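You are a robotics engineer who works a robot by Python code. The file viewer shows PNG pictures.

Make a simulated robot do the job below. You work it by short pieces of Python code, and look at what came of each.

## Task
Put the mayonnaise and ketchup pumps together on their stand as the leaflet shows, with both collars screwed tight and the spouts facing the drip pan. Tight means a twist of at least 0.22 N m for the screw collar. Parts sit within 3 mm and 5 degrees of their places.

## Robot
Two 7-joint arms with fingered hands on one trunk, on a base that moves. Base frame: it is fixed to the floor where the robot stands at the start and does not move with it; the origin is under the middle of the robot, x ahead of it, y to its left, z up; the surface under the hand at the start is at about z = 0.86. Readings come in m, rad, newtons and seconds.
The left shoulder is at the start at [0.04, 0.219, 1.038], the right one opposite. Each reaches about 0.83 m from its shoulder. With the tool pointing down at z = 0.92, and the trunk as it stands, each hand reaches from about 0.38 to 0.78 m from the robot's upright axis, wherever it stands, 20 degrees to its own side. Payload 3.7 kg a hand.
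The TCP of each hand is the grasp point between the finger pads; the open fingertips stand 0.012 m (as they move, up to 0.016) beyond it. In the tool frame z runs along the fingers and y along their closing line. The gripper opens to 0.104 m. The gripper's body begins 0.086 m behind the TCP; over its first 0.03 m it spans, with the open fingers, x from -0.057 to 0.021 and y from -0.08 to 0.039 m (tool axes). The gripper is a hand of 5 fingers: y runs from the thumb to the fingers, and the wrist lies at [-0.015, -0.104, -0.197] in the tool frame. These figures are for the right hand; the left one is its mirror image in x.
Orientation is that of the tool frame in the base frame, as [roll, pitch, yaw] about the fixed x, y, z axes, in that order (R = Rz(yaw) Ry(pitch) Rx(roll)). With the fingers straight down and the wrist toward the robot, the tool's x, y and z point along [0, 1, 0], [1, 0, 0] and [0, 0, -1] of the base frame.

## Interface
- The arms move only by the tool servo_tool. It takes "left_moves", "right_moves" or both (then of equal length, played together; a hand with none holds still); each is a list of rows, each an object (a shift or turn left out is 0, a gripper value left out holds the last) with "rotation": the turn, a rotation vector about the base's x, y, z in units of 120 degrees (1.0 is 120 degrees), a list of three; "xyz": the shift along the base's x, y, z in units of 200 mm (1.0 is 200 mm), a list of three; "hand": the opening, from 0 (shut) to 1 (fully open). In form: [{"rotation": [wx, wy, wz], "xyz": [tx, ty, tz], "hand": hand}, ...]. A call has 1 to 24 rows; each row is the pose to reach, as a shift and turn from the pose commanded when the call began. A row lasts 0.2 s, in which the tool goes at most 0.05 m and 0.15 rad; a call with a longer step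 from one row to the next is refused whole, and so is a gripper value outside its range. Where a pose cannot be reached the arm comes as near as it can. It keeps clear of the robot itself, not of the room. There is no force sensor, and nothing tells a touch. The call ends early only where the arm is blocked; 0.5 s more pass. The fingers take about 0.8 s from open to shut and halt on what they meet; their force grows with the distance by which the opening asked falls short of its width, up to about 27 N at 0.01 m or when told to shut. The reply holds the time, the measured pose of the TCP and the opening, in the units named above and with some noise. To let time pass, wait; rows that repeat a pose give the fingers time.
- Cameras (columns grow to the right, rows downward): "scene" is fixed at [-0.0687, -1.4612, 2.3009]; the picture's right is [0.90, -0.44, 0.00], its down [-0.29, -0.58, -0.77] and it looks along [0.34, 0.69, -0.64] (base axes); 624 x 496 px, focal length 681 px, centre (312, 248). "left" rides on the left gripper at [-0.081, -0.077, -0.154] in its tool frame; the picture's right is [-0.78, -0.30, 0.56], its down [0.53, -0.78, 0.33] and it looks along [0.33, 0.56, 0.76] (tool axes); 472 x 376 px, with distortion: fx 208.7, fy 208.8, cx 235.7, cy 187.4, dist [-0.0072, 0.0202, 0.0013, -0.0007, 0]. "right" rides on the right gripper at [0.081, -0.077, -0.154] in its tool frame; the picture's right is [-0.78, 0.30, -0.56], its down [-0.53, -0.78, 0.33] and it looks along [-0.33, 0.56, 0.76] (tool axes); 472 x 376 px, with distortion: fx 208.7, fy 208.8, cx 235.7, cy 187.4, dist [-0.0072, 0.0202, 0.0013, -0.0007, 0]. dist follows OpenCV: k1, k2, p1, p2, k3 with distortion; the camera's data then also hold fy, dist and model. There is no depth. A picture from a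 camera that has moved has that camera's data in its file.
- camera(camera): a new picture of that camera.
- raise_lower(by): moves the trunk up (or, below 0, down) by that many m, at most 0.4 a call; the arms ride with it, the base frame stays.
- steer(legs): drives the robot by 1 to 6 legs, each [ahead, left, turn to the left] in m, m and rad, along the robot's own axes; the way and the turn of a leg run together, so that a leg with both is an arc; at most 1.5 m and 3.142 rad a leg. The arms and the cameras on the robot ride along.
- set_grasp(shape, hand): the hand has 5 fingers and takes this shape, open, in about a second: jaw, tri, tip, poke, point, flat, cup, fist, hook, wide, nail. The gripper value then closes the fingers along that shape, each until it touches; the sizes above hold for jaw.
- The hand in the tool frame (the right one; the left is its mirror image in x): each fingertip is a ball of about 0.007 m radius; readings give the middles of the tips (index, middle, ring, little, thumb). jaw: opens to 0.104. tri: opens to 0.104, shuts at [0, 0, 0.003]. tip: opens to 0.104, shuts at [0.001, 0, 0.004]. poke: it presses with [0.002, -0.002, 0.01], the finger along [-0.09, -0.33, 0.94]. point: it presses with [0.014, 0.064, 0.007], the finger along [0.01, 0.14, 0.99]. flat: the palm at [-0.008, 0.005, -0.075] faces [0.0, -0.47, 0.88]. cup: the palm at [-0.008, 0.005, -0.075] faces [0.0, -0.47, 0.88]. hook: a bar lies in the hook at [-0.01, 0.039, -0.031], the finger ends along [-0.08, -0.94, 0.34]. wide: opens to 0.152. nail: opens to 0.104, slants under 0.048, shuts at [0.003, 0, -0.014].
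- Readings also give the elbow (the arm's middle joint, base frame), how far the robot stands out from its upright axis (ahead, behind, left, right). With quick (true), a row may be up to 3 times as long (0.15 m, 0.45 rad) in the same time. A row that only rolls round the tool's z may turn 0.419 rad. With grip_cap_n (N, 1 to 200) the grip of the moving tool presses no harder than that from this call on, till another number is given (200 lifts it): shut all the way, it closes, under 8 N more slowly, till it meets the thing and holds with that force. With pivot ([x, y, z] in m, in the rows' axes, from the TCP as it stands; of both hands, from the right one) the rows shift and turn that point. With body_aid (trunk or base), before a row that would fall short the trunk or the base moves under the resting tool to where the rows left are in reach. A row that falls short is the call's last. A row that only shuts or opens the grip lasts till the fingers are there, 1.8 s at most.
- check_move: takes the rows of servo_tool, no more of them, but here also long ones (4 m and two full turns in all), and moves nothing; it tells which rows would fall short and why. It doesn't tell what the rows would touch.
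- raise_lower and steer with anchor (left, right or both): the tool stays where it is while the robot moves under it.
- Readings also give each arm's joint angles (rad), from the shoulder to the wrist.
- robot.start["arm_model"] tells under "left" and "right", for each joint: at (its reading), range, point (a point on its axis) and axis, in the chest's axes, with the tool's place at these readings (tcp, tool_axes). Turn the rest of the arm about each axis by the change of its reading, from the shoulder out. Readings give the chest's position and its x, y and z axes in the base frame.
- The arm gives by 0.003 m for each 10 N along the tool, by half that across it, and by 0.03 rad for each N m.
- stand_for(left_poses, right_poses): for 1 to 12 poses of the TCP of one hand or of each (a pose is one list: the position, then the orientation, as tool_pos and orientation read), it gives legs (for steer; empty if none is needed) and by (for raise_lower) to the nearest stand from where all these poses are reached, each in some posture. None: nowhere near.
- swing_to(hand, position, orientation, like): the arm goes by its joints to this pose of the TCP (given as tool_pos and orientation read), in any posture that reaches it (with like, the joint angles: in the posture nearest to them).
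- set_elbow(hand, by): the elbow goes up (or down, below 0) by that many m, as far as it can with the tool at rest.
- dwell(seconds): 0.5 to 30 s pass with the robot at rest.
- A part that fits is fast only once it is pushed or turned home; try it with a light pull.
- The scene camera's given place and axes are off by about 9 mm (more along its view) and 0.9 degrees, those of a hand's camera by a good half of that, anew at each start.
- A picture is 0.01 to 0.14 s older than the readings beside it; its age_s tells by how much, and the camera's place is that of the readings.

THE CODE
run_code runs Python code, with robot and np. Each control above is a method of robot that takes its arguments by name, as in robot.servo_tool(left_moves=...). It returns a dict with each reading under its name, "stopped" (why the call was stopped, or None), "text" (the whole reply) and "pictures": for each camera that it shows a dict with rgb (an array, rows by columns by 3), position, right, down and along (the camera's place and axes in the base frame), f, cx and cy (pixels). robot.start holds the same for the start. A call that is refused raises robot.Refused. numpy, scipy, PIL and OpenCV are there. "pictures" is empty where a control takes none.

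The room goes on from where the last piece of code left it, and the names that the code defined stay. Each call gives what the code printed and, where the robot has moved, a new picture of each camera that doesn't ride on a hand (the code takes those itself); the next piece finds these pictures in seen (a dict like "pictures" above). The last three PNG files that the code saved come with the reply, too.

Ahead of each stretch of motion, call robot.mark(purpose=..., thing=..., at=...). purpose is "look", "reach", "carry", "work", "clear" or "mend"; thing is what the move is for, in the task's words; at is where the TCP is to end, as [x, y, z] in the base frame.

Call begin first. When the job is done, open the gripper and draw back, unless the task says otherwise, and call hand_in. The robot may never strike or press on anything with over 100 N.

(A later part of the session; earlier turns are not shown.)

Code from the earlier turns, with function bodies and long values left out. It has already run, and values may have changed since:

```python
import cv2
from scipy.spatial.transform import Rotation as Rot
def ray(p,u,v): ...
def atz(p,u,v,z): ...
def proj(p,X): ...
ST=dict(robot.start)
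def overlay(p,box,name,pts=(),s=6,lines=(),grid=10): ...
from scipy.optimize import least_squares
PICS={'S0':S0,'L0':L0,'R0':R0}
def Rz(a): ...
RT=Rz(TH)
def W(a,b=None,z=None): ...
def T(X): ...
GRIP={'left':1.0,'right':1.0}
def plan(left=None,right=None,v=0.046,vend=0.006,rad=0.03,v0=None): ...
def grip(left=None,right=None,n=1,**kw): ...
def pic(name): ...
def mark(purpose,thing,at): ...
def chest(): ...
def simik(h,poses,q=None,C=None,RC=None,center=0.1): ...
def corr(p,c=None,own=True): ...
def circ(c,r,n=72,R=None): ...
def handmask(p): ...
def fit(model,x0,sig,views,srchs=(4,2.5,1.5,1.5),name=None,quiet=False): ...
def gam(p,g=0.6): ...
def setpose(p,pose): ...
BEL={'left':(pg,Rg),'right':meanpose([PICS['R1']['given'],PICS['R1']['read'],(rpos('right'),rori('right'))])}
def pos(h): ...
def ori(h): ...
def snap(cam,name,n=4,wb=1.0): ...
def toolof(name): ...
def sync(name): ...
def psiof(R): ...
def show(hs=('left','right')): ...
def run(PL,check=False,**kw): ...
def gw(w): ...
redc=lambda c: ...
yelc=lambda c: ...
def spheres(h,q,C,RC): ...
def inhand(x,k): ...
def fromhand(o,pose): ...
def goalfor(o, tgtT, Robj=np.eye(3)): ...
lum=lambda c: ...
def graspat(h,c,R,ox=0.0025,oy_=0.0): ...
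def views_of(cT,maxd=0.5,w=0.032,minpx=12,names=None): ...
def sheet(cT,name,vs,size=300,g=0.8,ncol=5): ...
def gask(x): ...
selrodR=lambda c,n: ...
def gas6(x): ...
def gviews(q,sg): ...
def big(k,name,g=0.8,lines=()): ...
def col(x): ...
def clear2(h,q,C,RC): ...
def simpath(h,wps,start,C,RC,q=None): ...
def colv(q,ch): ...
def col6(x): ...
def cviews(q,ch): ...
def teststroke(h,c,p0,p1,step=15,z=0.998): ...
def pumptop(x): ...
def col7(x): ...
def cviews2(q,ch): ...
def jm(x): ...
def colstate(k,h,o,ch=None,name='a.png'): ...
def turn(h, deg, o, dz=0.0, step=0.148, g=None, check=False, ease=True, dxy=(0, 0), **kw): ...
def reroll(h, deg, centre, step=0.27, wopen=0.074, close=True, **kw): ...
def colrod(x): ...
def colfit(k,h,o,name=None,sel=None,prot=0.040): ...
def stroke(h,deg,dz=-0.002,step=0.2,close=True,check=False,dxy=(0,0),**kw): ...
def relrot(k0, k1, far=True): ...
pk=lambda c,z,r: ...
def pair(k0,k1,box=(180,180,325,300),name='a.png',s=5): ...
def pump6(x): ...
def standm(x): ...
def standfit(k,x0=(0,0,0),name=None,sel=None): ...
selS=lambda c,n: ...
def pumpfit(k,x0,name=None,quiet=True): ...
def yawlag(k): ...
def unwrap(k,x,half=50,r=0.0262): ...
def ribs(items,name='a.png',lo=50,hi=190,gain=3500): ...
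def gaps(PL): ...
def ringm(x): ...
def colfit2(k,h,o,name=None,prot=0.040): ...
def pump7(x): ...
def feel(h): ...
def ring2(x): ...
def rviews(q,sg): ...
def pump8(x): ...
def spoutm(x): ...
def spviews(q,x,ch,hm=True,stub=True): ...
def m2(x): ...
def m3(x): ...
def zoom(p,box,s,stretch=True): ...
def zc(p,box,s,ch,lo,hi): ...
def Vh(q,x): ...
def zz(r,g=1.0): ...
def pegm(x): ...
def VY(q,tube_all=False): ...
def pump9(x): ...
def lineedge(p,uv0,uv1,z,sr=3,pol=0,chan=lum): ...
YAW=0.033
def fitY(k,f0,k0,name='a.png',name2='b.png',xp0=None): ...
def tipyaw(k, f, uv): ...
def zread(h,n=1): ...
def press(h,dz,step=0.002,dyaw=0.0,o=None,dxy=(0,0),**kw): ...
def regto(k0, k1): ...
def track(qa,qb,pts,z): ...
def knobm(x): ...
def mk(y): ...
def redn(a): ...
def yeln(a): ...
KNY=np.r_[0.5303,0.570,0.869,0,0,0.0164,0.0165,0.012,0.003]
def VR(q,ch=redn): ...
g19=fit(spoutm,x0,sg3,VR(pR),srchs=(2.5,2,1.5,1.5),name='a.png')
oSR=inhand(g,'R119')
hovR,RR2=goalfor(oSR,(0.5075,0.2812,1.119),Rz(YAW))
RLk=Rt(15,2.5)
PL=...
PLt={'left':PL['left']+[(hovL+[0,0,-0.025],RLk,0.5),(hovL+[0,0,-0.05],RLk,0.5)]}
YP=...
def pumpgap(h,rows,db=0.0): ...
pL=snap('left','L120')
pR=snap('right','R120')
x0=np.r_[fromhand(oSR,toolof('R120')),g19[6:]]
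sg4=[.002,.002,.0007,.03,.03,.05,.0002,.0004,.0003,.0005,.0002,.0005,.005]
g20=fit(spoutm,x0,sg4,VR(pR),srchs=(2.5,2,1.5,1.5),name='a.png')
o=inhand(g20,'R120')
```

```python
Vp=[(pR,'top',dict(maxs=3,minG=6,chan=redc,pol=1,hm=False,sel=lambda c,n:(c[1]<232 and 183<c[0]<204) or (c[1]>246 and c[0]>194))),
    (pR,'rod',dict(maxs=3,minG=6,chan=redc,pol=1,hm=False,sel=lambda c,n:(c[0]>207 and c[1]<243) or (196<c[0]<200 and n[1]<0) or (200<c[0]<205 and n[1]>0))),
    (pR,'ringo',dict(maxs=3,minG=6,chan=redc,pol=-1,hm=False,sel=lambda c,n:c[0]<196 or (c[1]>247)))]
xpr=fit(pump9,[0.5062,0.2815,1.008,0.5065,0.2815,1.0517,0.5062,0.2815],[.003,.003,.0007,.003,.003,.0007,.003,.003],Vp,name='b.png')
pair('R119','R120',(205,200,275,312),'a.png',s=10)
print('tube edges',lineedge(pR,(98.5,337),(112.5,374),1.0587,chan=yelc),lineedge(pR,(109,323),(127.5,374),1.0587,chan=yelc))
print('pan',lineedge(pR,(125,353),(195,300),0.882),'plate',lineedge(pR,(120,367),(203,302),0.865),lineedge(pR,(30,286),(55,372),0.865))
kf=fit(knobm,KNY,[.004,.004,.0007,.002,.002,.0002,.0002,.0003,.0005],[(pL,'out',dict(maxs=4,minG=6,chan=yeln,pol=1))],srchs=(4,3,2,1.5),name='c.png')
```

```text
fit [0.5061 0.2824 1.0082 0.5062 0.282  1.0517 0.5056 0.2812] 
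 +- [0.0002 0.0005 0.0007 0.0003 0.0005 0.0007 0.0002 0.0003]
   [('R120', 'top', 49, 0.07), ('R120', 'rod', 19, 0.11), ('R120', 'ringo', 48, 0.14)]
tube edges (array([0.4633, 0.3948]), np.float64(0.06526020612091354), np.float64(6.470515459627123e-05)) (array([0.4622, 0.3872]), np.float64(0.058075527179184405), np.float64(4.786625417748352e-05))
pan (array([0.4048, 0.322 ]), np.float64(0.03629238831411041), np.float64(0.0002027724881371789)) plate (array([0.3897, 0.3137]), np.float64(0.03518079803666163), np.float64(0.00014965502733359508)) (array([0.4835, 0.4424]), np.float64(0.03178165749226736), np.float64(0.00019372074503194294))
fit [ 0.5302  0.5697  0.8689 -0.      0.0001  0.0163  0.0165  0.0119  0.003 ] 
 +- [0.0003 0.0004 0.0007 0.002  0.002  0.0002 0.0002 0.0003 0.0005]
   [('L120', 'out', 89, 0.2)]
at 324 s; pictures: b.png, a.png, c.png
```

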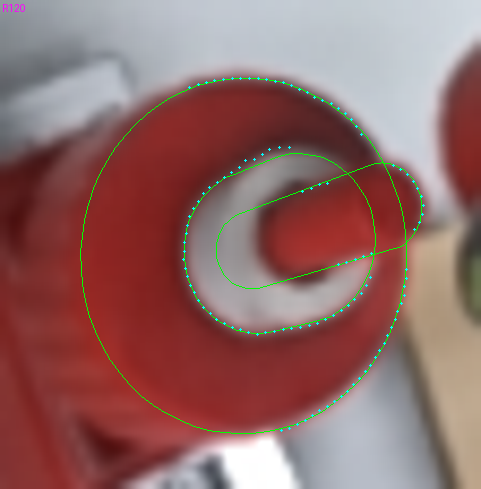

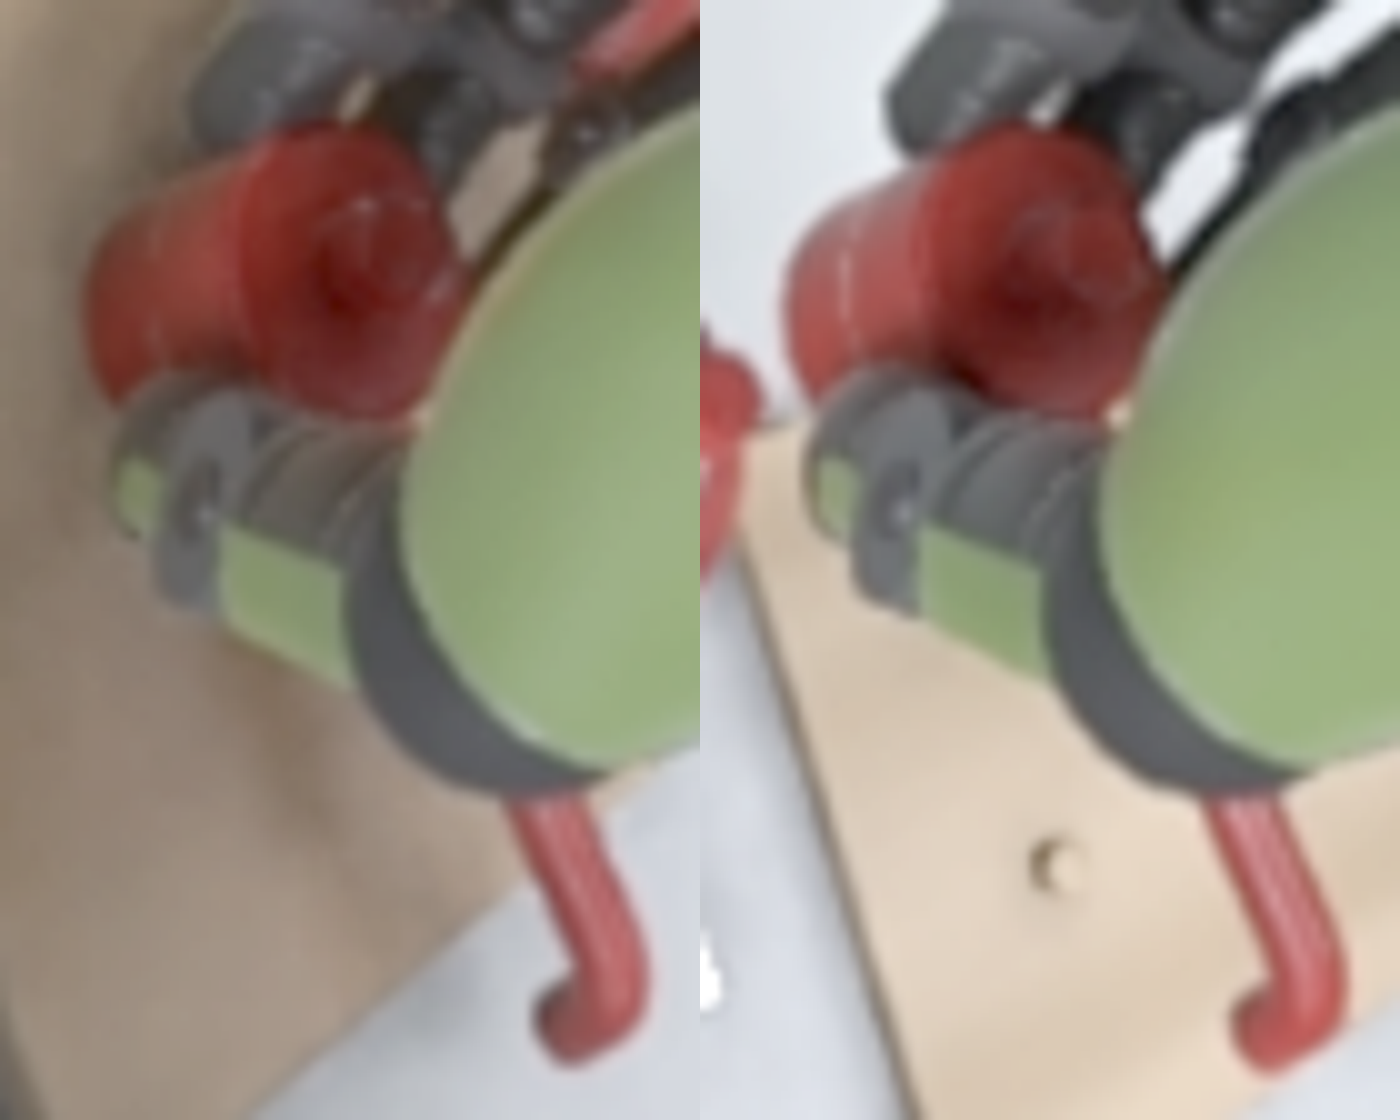

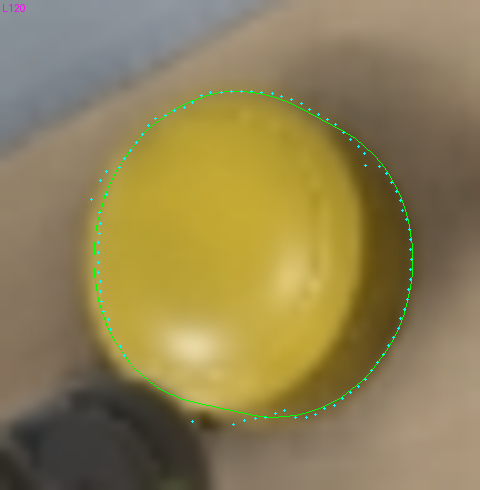

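```python
sync('L120'); sync('R120')
g=np.r_[fromhand(oSR,toolof('R120'))]; g[5]-=0.012; o=inhand(g,'R120'); oSRb=(np.array([-0.0052,0.0001,0.0174]),o[1])
RODR=np.array([0.5062,0.282,1.0517]); PR=xpr.copy(); KNY=kf.copy()
gR,RR3=goalfor(oSRb,RODR+[0,0,0.004],Rz(YAW)); print(T(gR),psiof(RR3),RT.T@RR3[:,2])
gL=graspat('left',W(KNY[0],KNY[1],0.8825),RLk,0.004,0.0); print(T(gL))
PL=plan(left=[(gL+[0,0,0.02],RLk,None),(gL,RLk,None)],right=[(gR+[0,0,0.012],RR3,None),(gR,RR3,None)],v=0.014,vend=0.004,rad=0.005)
print(gaps(PL))
mark('carry','red spout',gR)
run(PL); show(); pL=snap('left','L121'); pR=snap('right','R121')
overlay(gam(pL,1.0),(195,175,290,285),'a.png',s=8); overlay(gam(pR,1.0),(165,195,275,310),'b.png',s=8)
```

```text
[0.5101 0.2857 1.0731] -47.5954858995423 [-0.0052 -0.0042 -1.    ]
[0.5313 0.5658 0.8825]
[0.091, 0.091, 0.091, 0.092]
left T [0.5299 0.5685 0.883 ] psi 15.12 tilt [2.19 0.59] read-cmd [-1.3  2.7  0.5] [-1.  4.  2.] w 0.051 elb [0.259 0.753 1.22 ] q [ 1.56  0.8  -2.09  1.82  0.61 -1.    1.7 ]
right T [0.5083 0.2866 1.0725] psi -47.62 tilt [-0.36 -0.37] read-cmd [-1.8  1.  -0.6] [-2.  1. -0.] w 0.0191 elb [0.357 0.077 1.355] q [ 1.97  0.14 -1.94  1.62 -1.67  1.69 -0.86]
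t 325.9 base [0.0098 0.303 ] hd 3.1 chest z 1.2359
L121 cam-cmd [-2.4 -0.6 -0.1] [-2.  3.  3.] read-cmd [-1.3  2.7  0.5] [-1.  4.  2.]
R121 cam-cmd [0.4 0.7 1.4] [-2. -0. -1.] read-cmd [-1.8  1.  -0.6] [-2.  1. -0.]
at 326 s; pictures: scene, a.png, b.png
```

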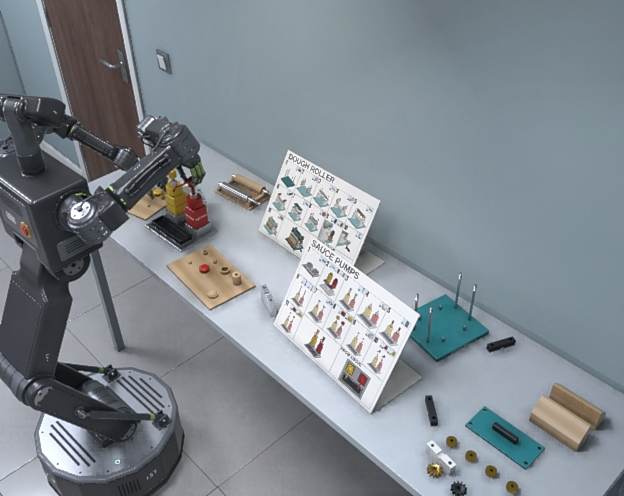

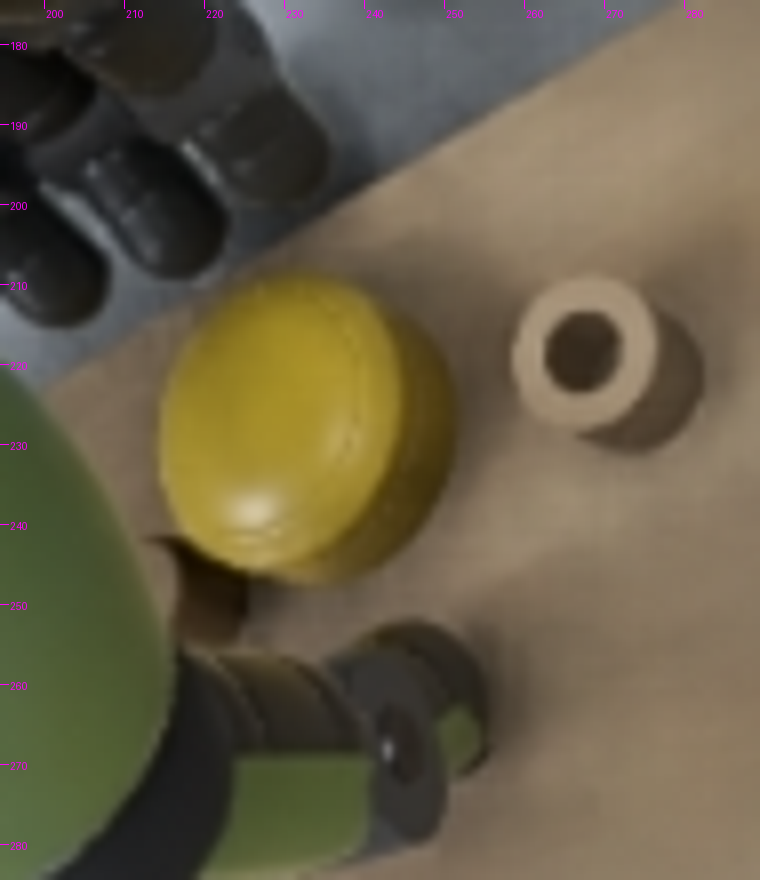

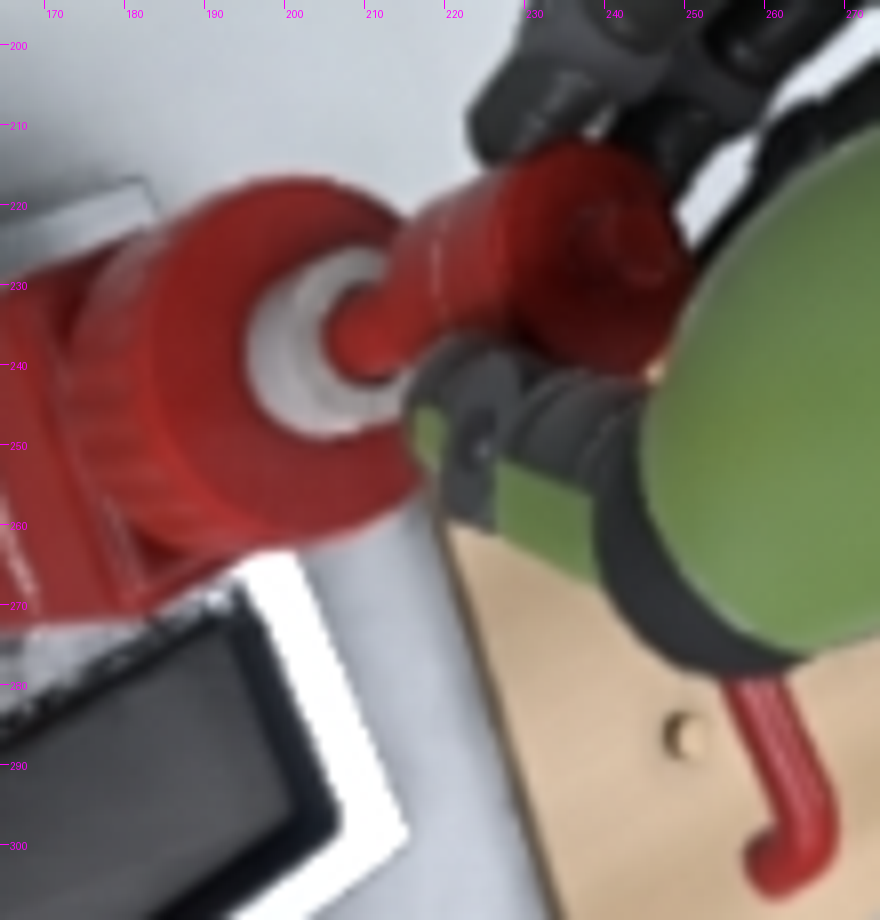

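```python
def fitRp(k,name='b.png'):
    q=corr(PICS[k]); uc=proj(q,W(*PR[:3])); ur=proj(q,W(PR[6],PR[7],1.015))
    Vp=[(q,'top',dict(maxs=3,minG=6,chan=redc,pol=1,hm=False,sel=lambda c,n:(c[1]<222 and uc[0]-8<c[0]<213) or (c[1]>254 and uc[0]+3<c[0]<216))),
        (q,'top',dict(maxs=2,minG=1.5,chan=lum,pol=-1,hm=False,sel=lambda c,n:n[0]<-0.7,w=0.5)),
        (q,'ringo',dict(maxs=3,minG=6,chan=redc,pol=-1,hm=False,sel=lambda c,n:c[0]<208 or (c[1]>245 and c[0]<212)))]
    return fit(pump9,PR,[.003,.003,.0003,.003,.003,.0007,.003,.003],Vp,name=name)
xq=fitRp('R121'); print('frame shift',xq[:2]-PR[:2],xq[6:8]-PR[6:8])
print('socket',fromhand(oSRb,toolof('R121')))
kf=fit(knobm,KNY,[.004,.004,.0007,.002,.002,.0002,.0002,.0003,.0005],[(pL,'out',dict(maxs=4,minG=6,chan=yeln,pol=1,hm=False)),(pL,'cap',dict(maxs=2,minG=3,chan=lum,pol=1,hm=False,sel=lambda c,n:n[0]>0.5))],srchs=(4,3,2,1.5),name='c.png')
print(inhand(np.r_[kf[:5],0],'L121')[0],T(toolof('L121')[0]))
x=relrot('L120','L121'); print(T(toolof('L120')[0]+x[:3]))
pair('R120','R121',(205,200,275,312),'a.png',s=8)
```

```text
fit [0.5061 0.2814 1.0082 0.5062 0.282  1.0517 0.5061 0.2816] 
 +- [0.0002 0.0003 0.0003 0.003  0.003  0.0007 0.0002 0.0002]
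   [('R121', 'top', 28, 0.41), ('R121', 'top', 32, 0.17), ('R121', 'ringo', 43, 0.14)]
frame shift [-0.    -0.001] [0.0006 0.0004]
socket [ 0.5057  0.2825  1.056  -0.0015  0.0004  0.0324]
fit [ 0.5307  0.5704  0.8687 -0.0003 -0.0001  0.0163  0.0164  0.0118  0.0029] 
 +- [0.0003 0.0004 0.0006 0.002  0.002  0.0001 0.0001 0.0002 0.0005]
   [('L121', 'out', 109, 0.19), ('L121', 'cap', 39, 0.15)]
[0.0036 0.0011 0.014 ] [0.53   0.5665 0.8826]
L120 L121 85 shift mm [ 0.37 -1.89  0.52] rot mrad [-1.93  2.86  0.75] med 23.191
[0.5329 0.5649 0.9316]
at 326 s; pictures: b.png, c.png, a.png
```

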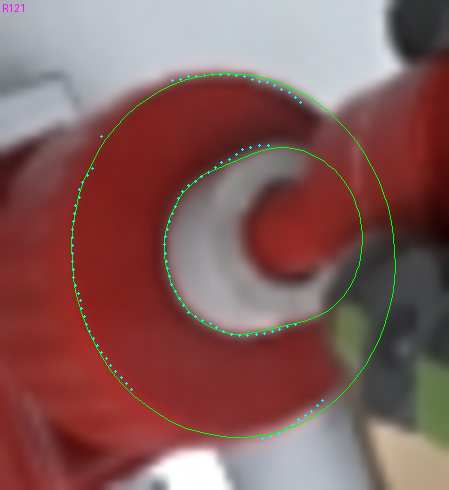

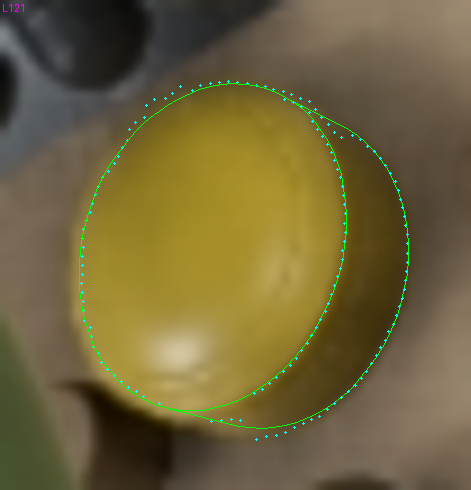

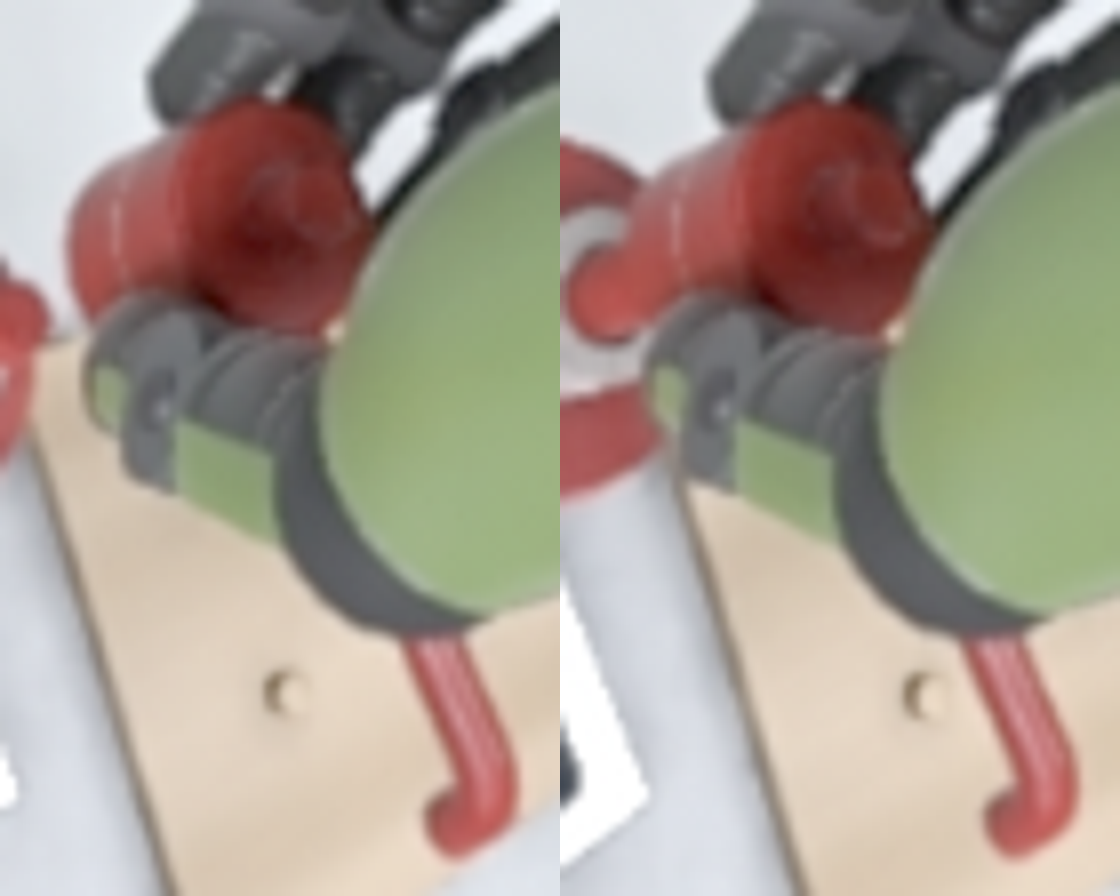

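```python
sync('L121'); sync('R121'); KNY=kf.copy()
RODR=np.array([0.5064,0.2818,1.0517]); rows=[]
for dz in (0.003,0.0,-0.003,-0.006):
    g,R=goalfor(oSRb,RODR+[0,0,dz],Rz(YAW)); rows.append((g,R,0.0))
rows.append(rows[-1])
pl=pos('left')+0.0008*ori('left')[:,1]+[0,0,-0.0022]; Rl=ori('left')
PL={'right':rows,'left':[(pl,Rl,GRIP['left'])]*2+[(pl,Rl,gw(0.045)),(pl,Rl,gw(0.039)),(pl,Rl,0.0)]}
mark('carry','red spout',rows[-1][0])
run(PL,grip_cap_n=20); show(); pL=snap('left','L122'); pR=snap('right','R122',wb=0.3)
print(np.array(ST['left_fingertips']).reshape(-1,3).ravel(),np.array(ST['right_fingertips']).reshape(-1,3)[[0,1,4]].ravel())
pair('L121','L122',(195,175,290,285),'a.png',s=7); pair('R121','R122',(175,200,275,312),'b.png',s=7)
x=relrot('R121','R122')
```

```text
left T [0.5307 0.5651 0.8823] psi 15.18 tilt [2.42 0.6 ] read-cmd [-0.1 -1.6  1.8] [-0. -3.  2.] w 0.0299 elb [0.262 0.753 1.221] q [ 1.55  0.8  -2.09  1.81  0.61 -1.    1.7 ]
right T [0.5103 0.2852 1.0645] psi -47.62 tilt [ 0.1  -0.11] read-cmd [ 0.1 -0.3  1.4] [ 2. -7. -0.] w 0.0193 elb [0.36  0.074 1.35 ] q [ 1.95  0.14 -1.95  1.62 -1.69  1.67 -0.85]
t 327.9 base [0.0098 0.303 ] hd 3.1 chest z 1.235
L122 cam-cmd [-0.6 -3.   2.3] [-1. -2.  2.] read-cmd [-0.1 -1.6  1.8] [-0. -3.  2.]
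R122 cam-cmd [ 0.2 -0.4  3.5] [ 4. -7. -1.] read-cmd [ 0.1 -0.3  1.4] [ 2. -7. -0.]
[-0.0061  0.0225  0.0029  0.0125  0.0254  0.0031  0.0265  0.0206  0.0001  0.043   0.022  -0.0126 -0.0008 -0.016   0.002 ] [ 0.0055  0.0151  0.0038 -0.0106  0.0167  0.0039  0.0001 -0.0173  0.0025]
R121 R122 99 shift mm [ 2.16 -1.62 -8.49] rot mrad [10.81 -4.4   0.94] med 0.133
at 328 s; pictures: scene, a.png, b.png
```

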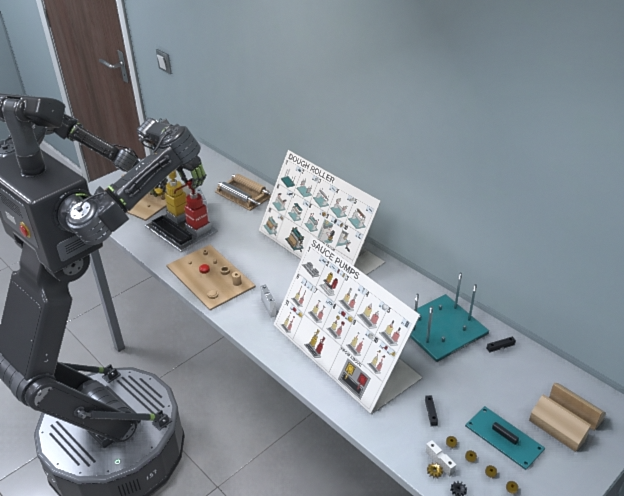

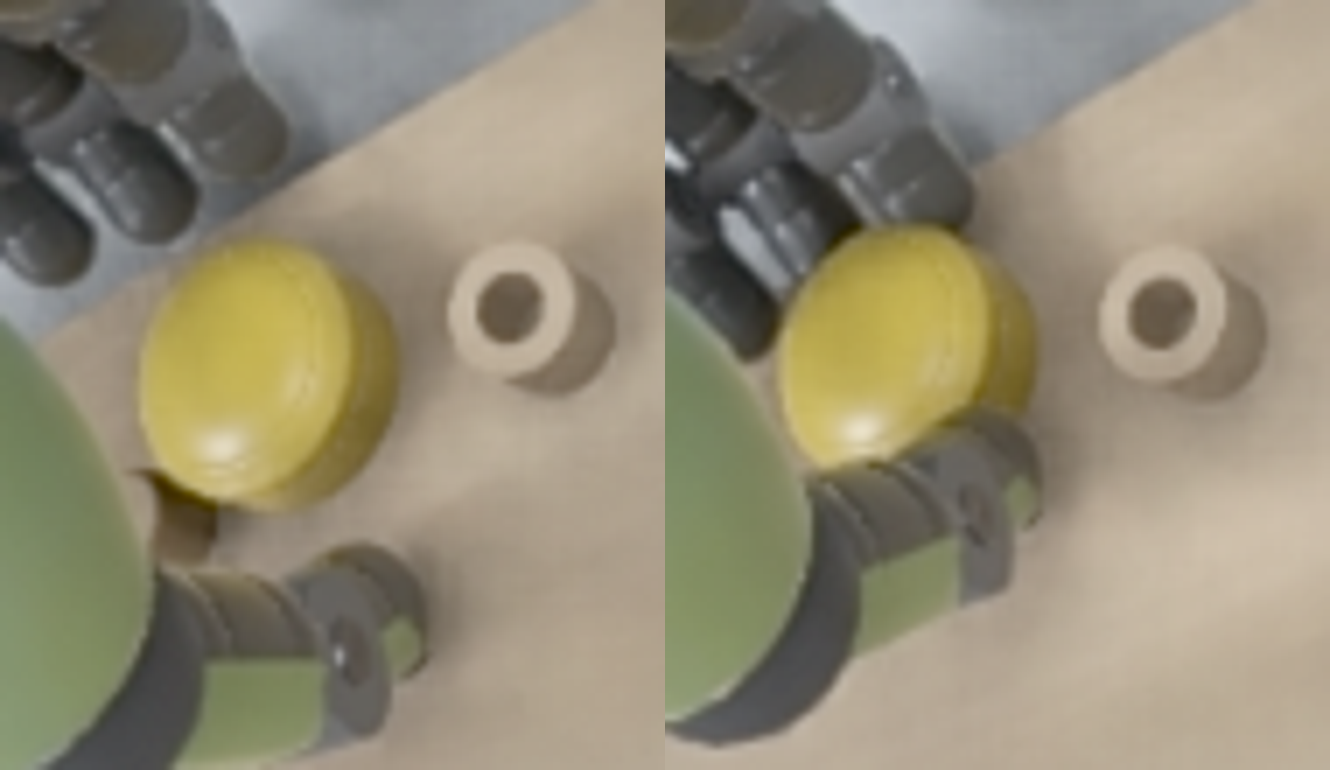

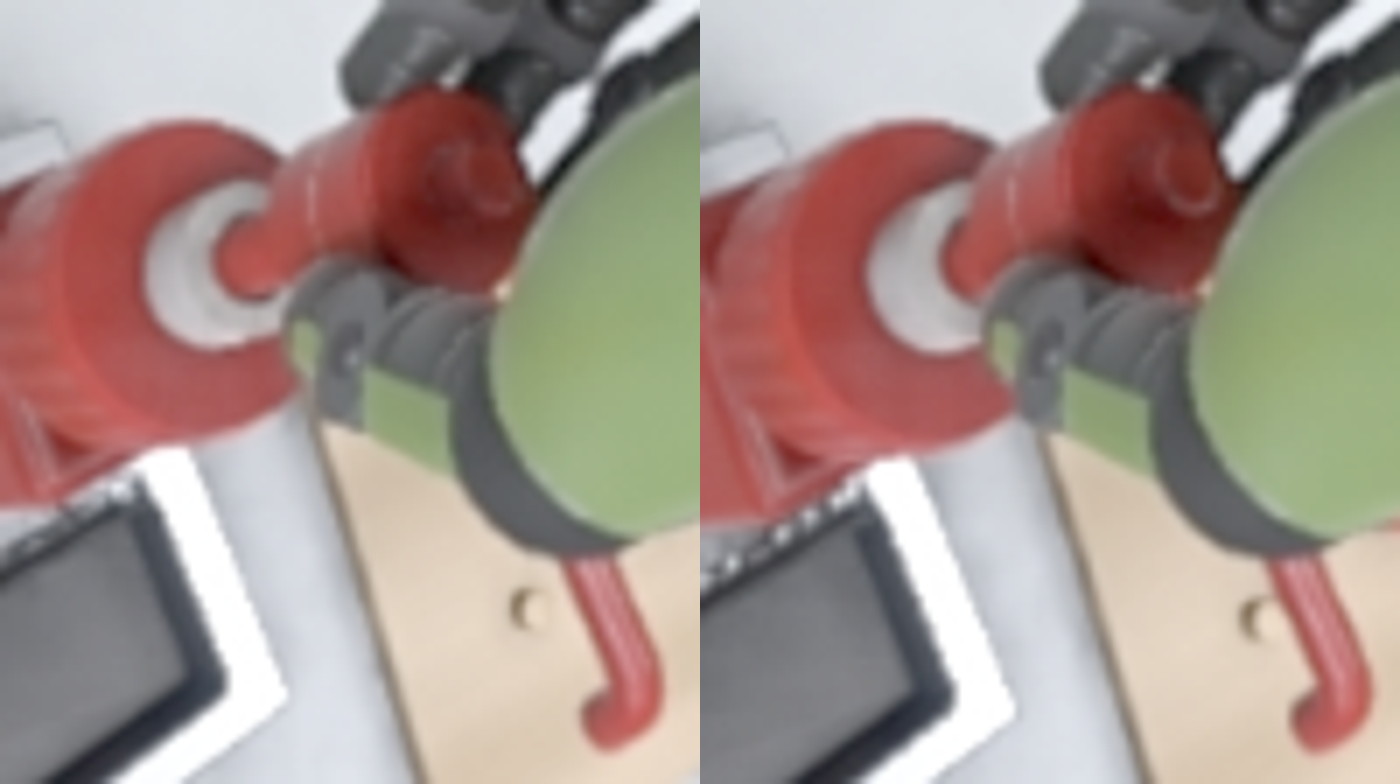

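```python
xq=fitRp('R122'); so=fromhand(oSRb,toolof('R122')); print('socket',so,'minus collar',so[:2]-xq[:2],'minus ring',so[:2]-xq[6:8])
```

```text
fit [0.5058 0.2835 1.0082 0.5062 0.282  1.0517 0.5056 0.2809] 
 +- [0.0002 0.0004 0.0003 0.003  0.003  0.0007 0.0002 0.0002]
   [('R122', 'top', 21, 0.25), ('R122', 'top', 18, 0.29), ('R122', 'ringo', 36, 0.09)]
socket [ 0.5066  0.2815  1.0478  0.0028 -0.006   0.0322] minus collar [ 0.0008 -0.0019] minus ring [0.001  0.0007]
at 328 s; pictures: b.png
```

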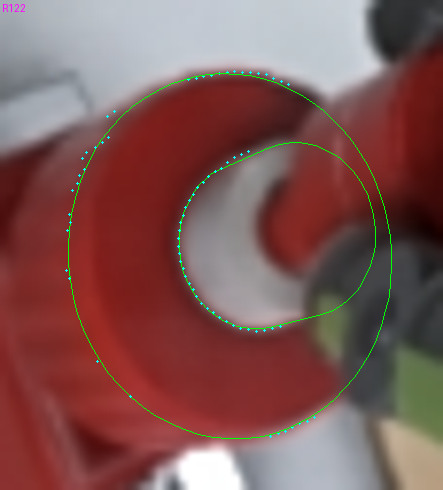

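```python
mark('work','red spout',pos('right')+[0,0,-0.016])
press('right',-0.016,step=0.0023,dxy=(-0.0007,0)); show(['right']); pR=snap('right','R123',wb=0.0)
print(np.array(ST['right_fingertips']).reshape(-1,3)[[0,1,4]].ravel())
pair('R122','R123',(175,200,275,312),'a.png',s=7); x=relrot('R122','R123'); print('socket',fromhand(oSRb,toolof('R123')))
```

```text
right T [0.5103 0.2858 1.0552] psi -47.62 tilt [0.48 0.16] read-cmd [0.8 0.3 8.1] [  7. -13.  -0.] w 0.0209 elb [0.361 0.077 1.342] q [ 1.93  0.14 -1.96  1.62 -1.71  1.66 -0.84]
t 329.6 base [0.0098 0.303 ] hd 3.1 chest z 1.2358
R123 cam-cmd [ 2.1 -0.   9. ] [  5. -12.  -4.] read-cmd [0.8 0.3 8.1] [  7. -13.  -0.]
[ 0.0067  0.0137  0.003  -0.0121  0.0166  0.0027  0.0001 -0.0173  0.0025]
R122 R123 103 shift mm [ 4.17 -0.18 -5.28] rot mrad [ 5.   15.98 -0.36] med 0.119
socket [ 0.5074  0.2821  1.0382  0.0056 -0.013   0.031 ]
at 330 s; pictures: scene, a.png
```

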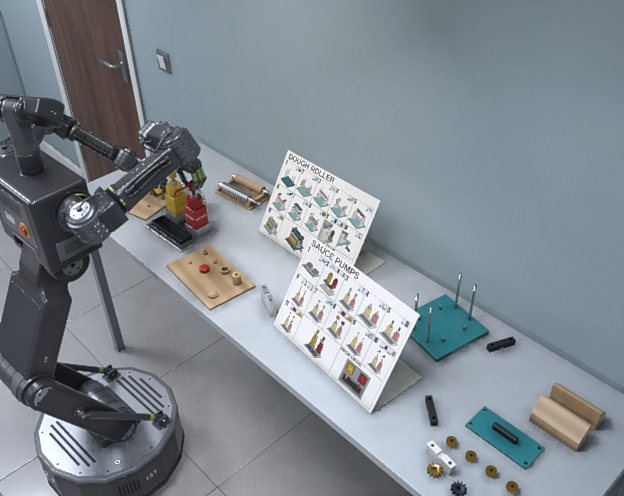

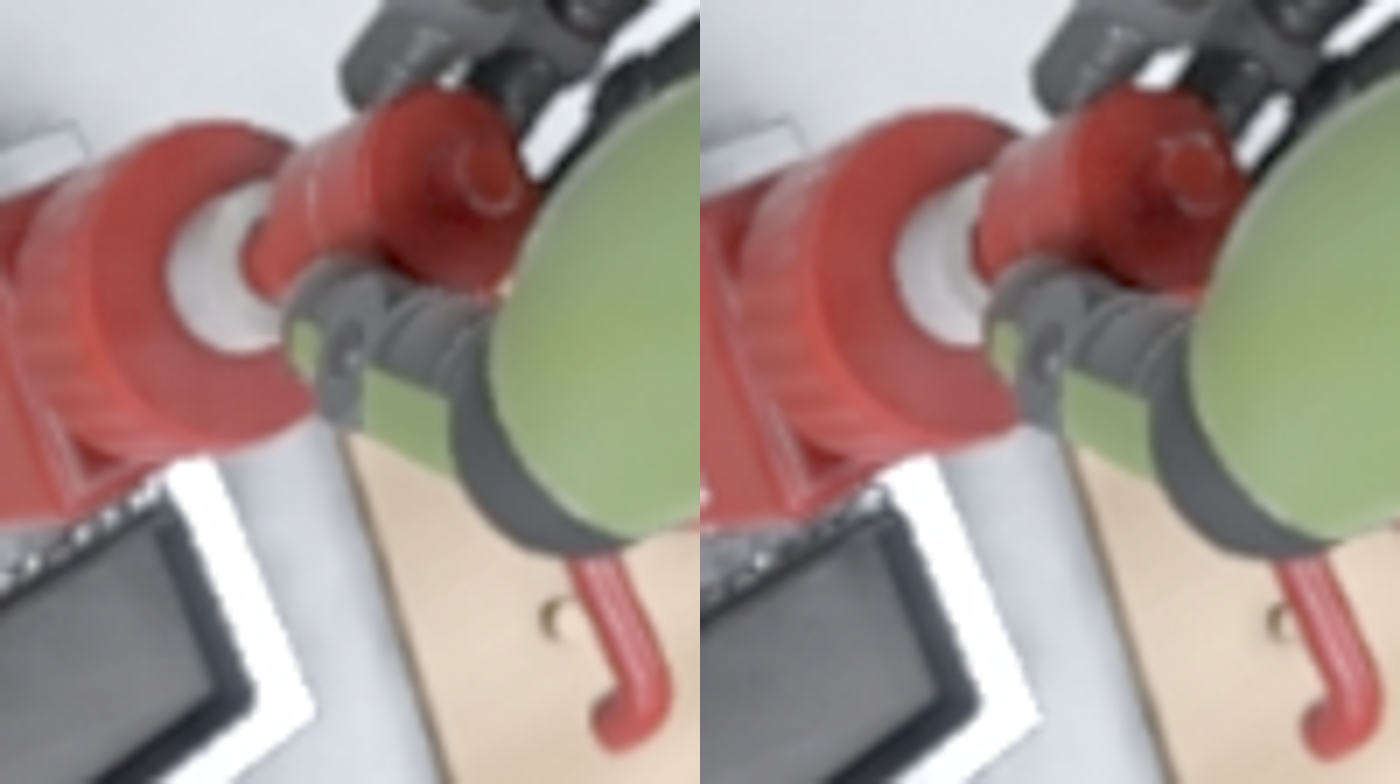

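```python
dz=1.0748-pos('right')[2]
mark('work','red spout',pos('right')+[0,0,dz])
press('right',dz,step=0.0046); show(['right']); pR=snap('right','R124',wb=0.0)
print(np.array(ST['right_fingertips']).reshape(-1,3)[[0,1,4]].ravel())
pair('R121','R124',(150,200,275,312),'a.png',s=7); print('socket',fromhand(oSRb,toolof('R124')))
```

```text
right T [0.5093 0.285  1.0754] psi -47.68 tilt [-0.06  0.15] read-cmd [-0.2 -0.5  0.6] [ 7. -4. -1.] w 0.0203 elb [0.358 0.073 1.353] q [ 1.97  0.14 -1.93  1.62 -1.68  1.69 -0.86]
t 331.3 base [0.0098 0.303 ] hd 3.1 chest z 1.236
R124 cam-cmd [ 0.5 -0.2 -0.1] [ 4. -5. -2.] read-cmd [-0.2 -0.5  0.6] [ 7. -4. -1.]
[ 0.0067  0.0137  0.003  -0.0128  0.0169  0.0028  0.0001 -0.0173  0.0025]
socket [ 0.5059  0.2816  1.0576  0.0056 -0.0045  0.0315]
at 331 s; pictures: scene, a.png
```

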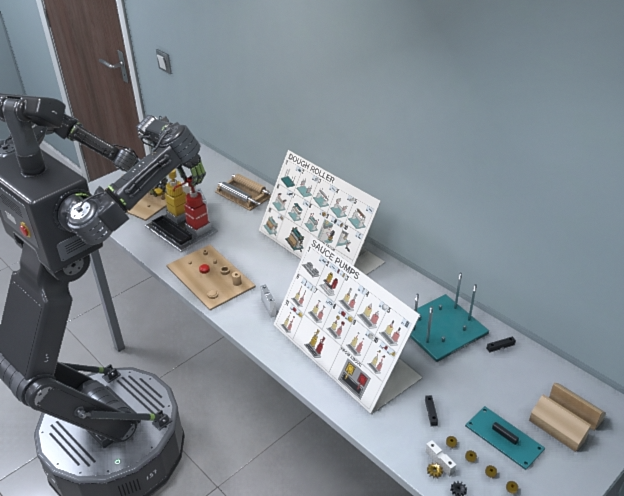

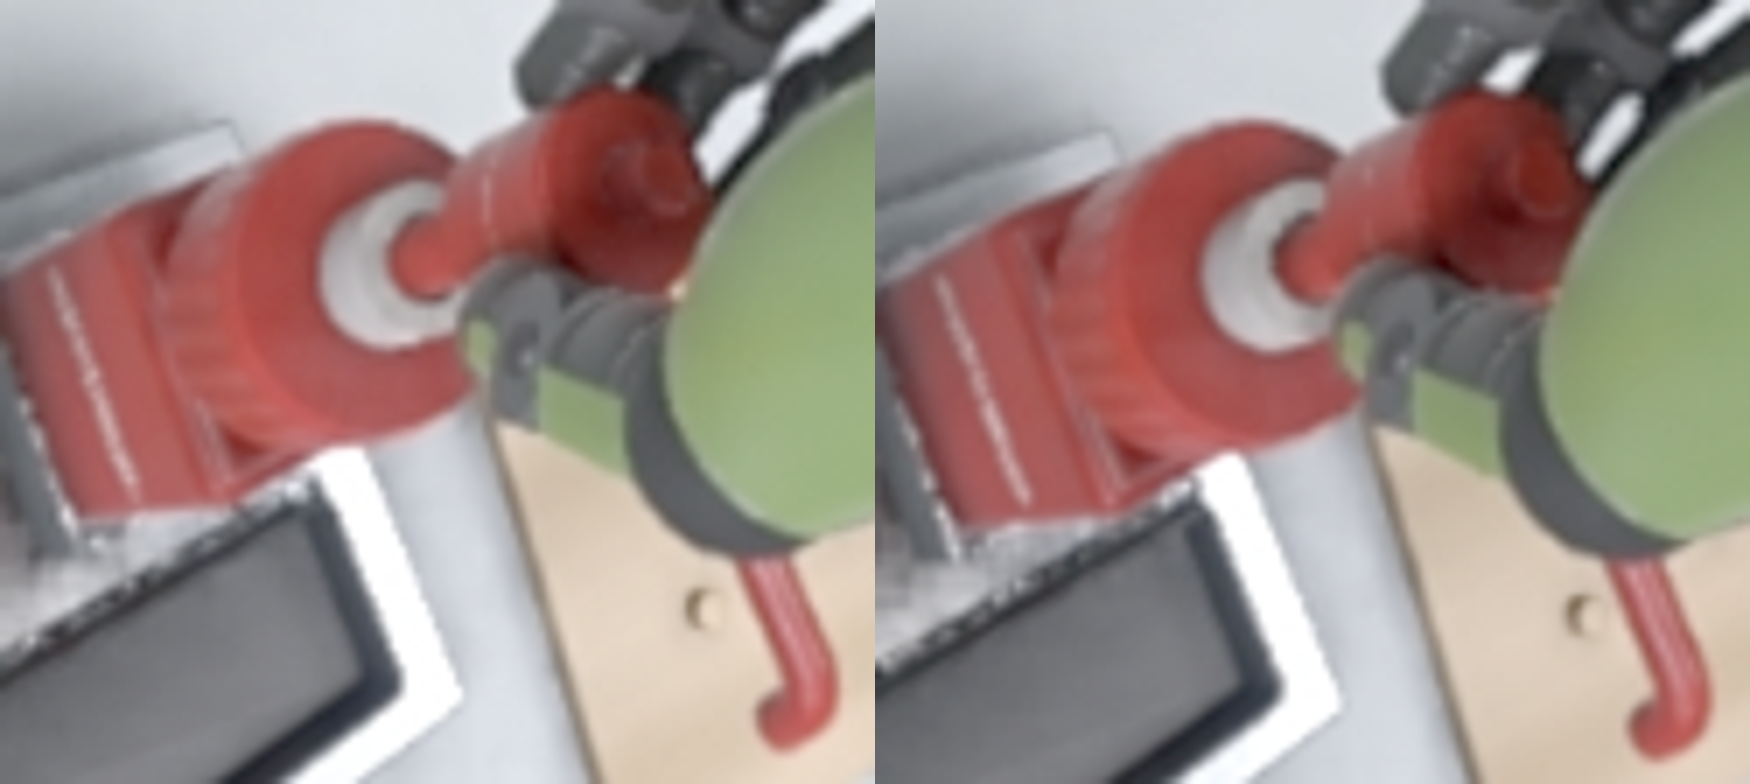

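```python
def relrot2(k0,k1):
    a=cv2.cvtColor(PICS[k0]['rgb'],cv2.COLOR_RGB2GRAY); b=cv2.cvtColor(PICS[k1]['rgb'],cv2.COLOR_RGB2GRAY); q=pic(k0); rgb=PICS[k0]['rgb'].astype(float)
    col=((redn(rgb)>70)|(yeln(rgb)>75)).astype(np.uint8)
    M=((cv2.dilate(handmask(q),np.ones((15,15),np.uint8))==0)&(cv2.dilate(col,np.ones((17,17),np.uint8))==0)).astype(np.uint8); cv2.circle(M,(232,228),40,0,-1)
    p0=cv2.goodFeaturesToTrack(a,300,0.01,5,mask=M); p1,s,e=cv2.calcOpticalFlowPyrLK(a,b,p0,None,winSize=(13,13),maxLevel=2)
    p0=p0[s[:,0]==1,0]; p1=p1[s[:,0]==1,0]; X=[];U=[]
    for (u,v),w in zip(p0,p1):
        if ray(q,u,v)[2]>-0.1: continue
        Y=atz(q,u,v,0.872); t=T(Y)
        if not(0.29<t[0]<0.86 and -0.1<t[1]<0.76): continue
        X.append(Y);U.append(w)
    X=np.array(X);U=np.array(U); P0=toolof(k0)[0]; pr=toolof(k1)[0]-P0; rr=Rot.from_matrix(toolof(k1)[1]@toolof(k0)[1].T).as_rotvec()
    def res(x):
        Y=(X-P0-x[:3])@Rot.from_rotvec(x[3:]).as_matrix()+P0
        return np.r_[(proj(q,Y)-U).ravel(),(x[:3]-pr)/0.01,(x[3:]-rr)/0.02]
    so=least_squares(res,np.r_[pr,rr],loss='cauchy',f_scale=0.15,x_scale=[.001]*6)
    r=res(so.x)[:-6]; print(k0,k1,len(X),'shift mm',np.round(RT.T@so.x[:3]*1000,2),'rot mrad',np.round(RT.T@so.x[3:]*1000,2),'med',round(np.median(np.abs(r)),3)); return so.x
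def regto(k0,k1):
    x=relrot2(k0,k1); p0,R0=toolof(k0); q=dict(PICS[k1]); setpose(q,(p0+x[:3],Rot.from_rotvec(x[3:]).as_matrix()@R0)); return corr(q)
qa=corr(PICS['R121']); qb=regto('R121','R124')
track(qa,qb,[(158,240),(163,254),(168,268),(182,270),(196,238),(201,217),(161,275),(250,287)],[0.93,0.93,0.93,0.975,1.01,1.008,0.885,0.875])
```

```text
R121 R124 95 shift mm [ 0.95 -0.75  0.48] rot mrad [ 5.32 -6.65  0.26] med 0.127
(158, 240) 0.93 moved px [ 1.49 -0.31]  per mm of lift [ 0.2 -0.1]
(163, 254) 0.93 moved px [ 1.68 -0.13]  per mm of lift [ 0.21 -0.07]
(168, 268) 0.93 moved px [2.   0.24]  per mm of lift [ 0.23 -0.03]
(182, 270) 0.975 moved px [ 1.19 -0.  ]  per mm of lift [ 0.3  -0.03]
(196, 238) 1.01 moved px [ 1.57 -0.08]  per mm of lift [ 0.36 -0.13]
(201, 217) 1.008 moved px [ 1.71 -1.38]  per mm of lift [ 0.36 -0.19]
(161, 275) 0.885 moved px [0.06 0.29]  per mm of lift [ 0.19 -0.01]
(250, 287) 0.875 moved px [-0.   -0.16]  per mm of lift [0.31 0.01]
at 331 s; pictures: none, as the robot has not moved
```

```python
dz=1.0568-pos('right')[2]
mark('work','red spout',pos('right')+[0,0,dz])
p,R=BEL['right']; fr=[0.2,0.45,0.7,0.9,1.0]
rows=[(p+RT@np.array([0.0,0.0004,dz])*f,R,0.0) for f in fr]
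run({'right':rows}); show(['right'])
mark('clear','red spout',pos('right'))
grip(right=gw(0.048)); show(); pR=snap('right','R125'); pL=snap('left','L125')
big('R125','r.png')
```

```text
right T [0.5093 0.2864 1.0586] psi -47.68 tilt [-0.02  0.11] read-cmd [-0.3  0.6  1.8] [ 6. -5. -1.] w 0.0201 elb [0.361 0.079 1.345] q [ 1.94  0.14 -1.95  1.63 -1.7   1.67 -0.84]
t 332.5 base [0.0098 0.303 ] hd 3.1 chest z 1.236
left T [0.5298 0.5673 0.8816] psi 15.12 tilt [2.31 0.57] read-cmd [-1.   0.6  1.1] [-1. -1.  1.] w 0.0289 elb [0.262 0.755 1.222] q [ 1.55  0.8  -2.09  1.81  0.61 -1.    1.7 ]
right T [0.5097 0.2871 1.0557] psi -47.68 tilt [-0.1   0.03] read-cmd [ 0.1  1.3 -1.1] [ 5. -3. -1.] w 0.0485 elb [0.361 0.078 1.345] q [ 1.94  0.14 -1.95  1.62 -1.7   1.67 -0.84]
t 333.7 base [0.0098 0.303 ] hd 3.1 chest z 1.236
R125 cam-cmd [0.9 0.3 3.3] [ 4. -5. -2.] read-cmd [ 0.1  1.3 -1.1] [ 5. -3. -1.]
L125 cam-cmd [-0.7 -2.9  2.3] [-1. -1.  2.] read-cmd [-1.   0.6  1.1] [-1. -1.  1.]
at 334 s; pictures: scene, r.png
```

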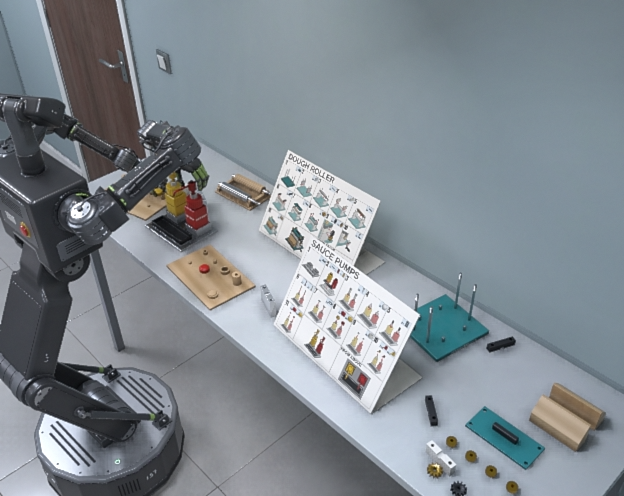

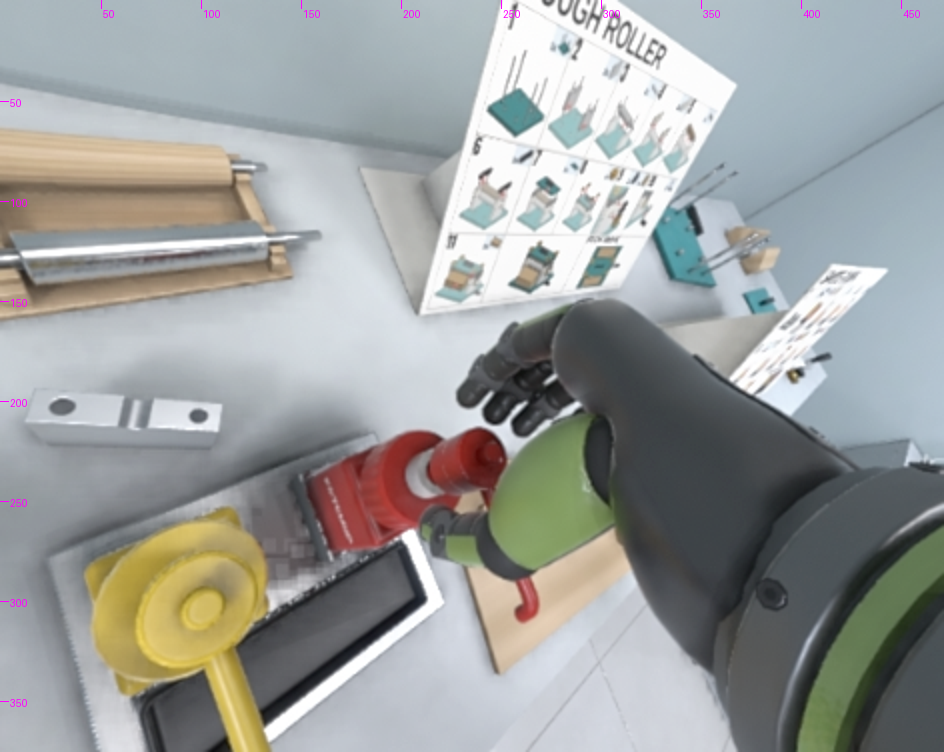

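```python
x0=np.r_[0.5062,0.2818,1.0655,0,0,0.02,g19[6:]]
V=[(pR,'hub',dict(maxs=2.5,minG=6,chan=redn,pol=1,hm=False,sel=lambda c,n:(c[0]>224 and c[1]<232) or (c[0]<217 and 227<c[1]<239) or (232<c[0]<240 and c[1]>238))),(pR,'tube',dict(maxs=3,minG=6,chan=redc,pol=1,hm=False,sel=lambda c,n:(c[1]>290 or 244<c[1]<251) and abs(n[0])>0.85))]
g25=fit(spoutm,x0,[.003,.003,.001,.02,.02,.06,.0002,.0004,.0003,.0005,.0002,.0005,.005],V,name='a.png')
print(tipyaw('R125',g25,(265,297)))
x0=np.r_[0.5025,0.393,1.065,0,0,0.06,g19[6:]]; x0[6]=0.0139
V=[(pR,'top',dict(maxs=3,minG=1.5,chan=lum,pol=1,hm=False)),(pR,'tube',dict(maxs=3,minG=6,chan=yelc,pol=1,hm=False,sel=lambda c,n:c[1]>340 and abs(n[0])>0.85)),(pR,'stop',dict(maxs=2.5,minG=1.5,chan=lum,pol=1,hm=False))]
y25=fit(spoutm,x0,[.003,.003,.002,.02,.02,.06,.0002,.0004,.0003,.001,.0002,.0005,.005],V,name='b.png')
x0=KNY.copy(); x0[:2]+=[0.002,0.002]
kf=fit(knobm,x0,[.004,.004,.0007,.04,.04,.0001,.0001,.0003,.0005],[(pL,'out',dict(maxs=4,minG=6,chan=yeln,pol=1,hm=False,sel=lambda c,n:c[1]<232 or c[0]<218)),(pL,'cap',dict(maxs=2,minG=3,chan=lum,pol=1,hm=False,sel=lambda c,n:n[0]>0.5 and c[1]<231))],srchs=(4,3,2,1.5),name='c.png')
oKY=inhand(np.r_[kf[:5],0],'L125'); print(oKY[0],oKY[1][:,2]); print(np.array(ST['left_fingertips']).reshape(-1,3).ravel())
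```

```text
fit [0.5042 0.2827 1.0656 0.0083 0.0034 0.0021 0.0137 0.0257 0.0046 0.0073 0.0034 0.0063 0.0003] 
 +- [0.0002 0.0007 0.0009 0.0193 0.0158 0.0133 0.0002 0.0004 0.0003 0.0005 0.0001 0.0005 0.005 ]
   [('R125', 'hub', 51, 0.17), ('R125', 'tube', 19, 0.05)]
(np.float64(0.017869580321119967), array([0.4408, 0.2816, 1.0592]))
fit [0.501  0.3937 1.065  0.0122 0.0146 0.0827 0.0138 0.0256 0.0048 0.0076 0.0036 0.0062 0.0001] 
 +- [0.0002 0.0001 0.0015 0.0089 0.0119 0.0028 0.0001 0.0004 0.0001 0.0009 0.0001 0.0005 0.005 ]
   [('R125', 'top', 164, 0.34), ('R125', 'tube', 72, 0.18), ('R125', 'stop', 62, 0.26)]
fit [ 0.5335  0.5728  0.8688 -0.0159 -0.0041  0.0163  0.0164  0.0118  0.0027] 
 +- [0.0004 0.0005 0.0006 0.0145 0.0237 0.0001 0.0001 0.0002 0.0005]
   [('L125', 'out', 75, 0.28), ('L125', 'cap', 25, 0.08)]
[0.0058 0.0044 0.013 ] [ 0.0153  0.0417 -0.999 ]
[-0.0061  0.0211  0.0035  0.0113  0.0256  0.0042  0.0265  0.0183 -0.0001  0.0432  0.0203 -0.0117  0.0003 -0.0162  0.0017]
at 334 s; pictures: a.png, b.png, c.png
```

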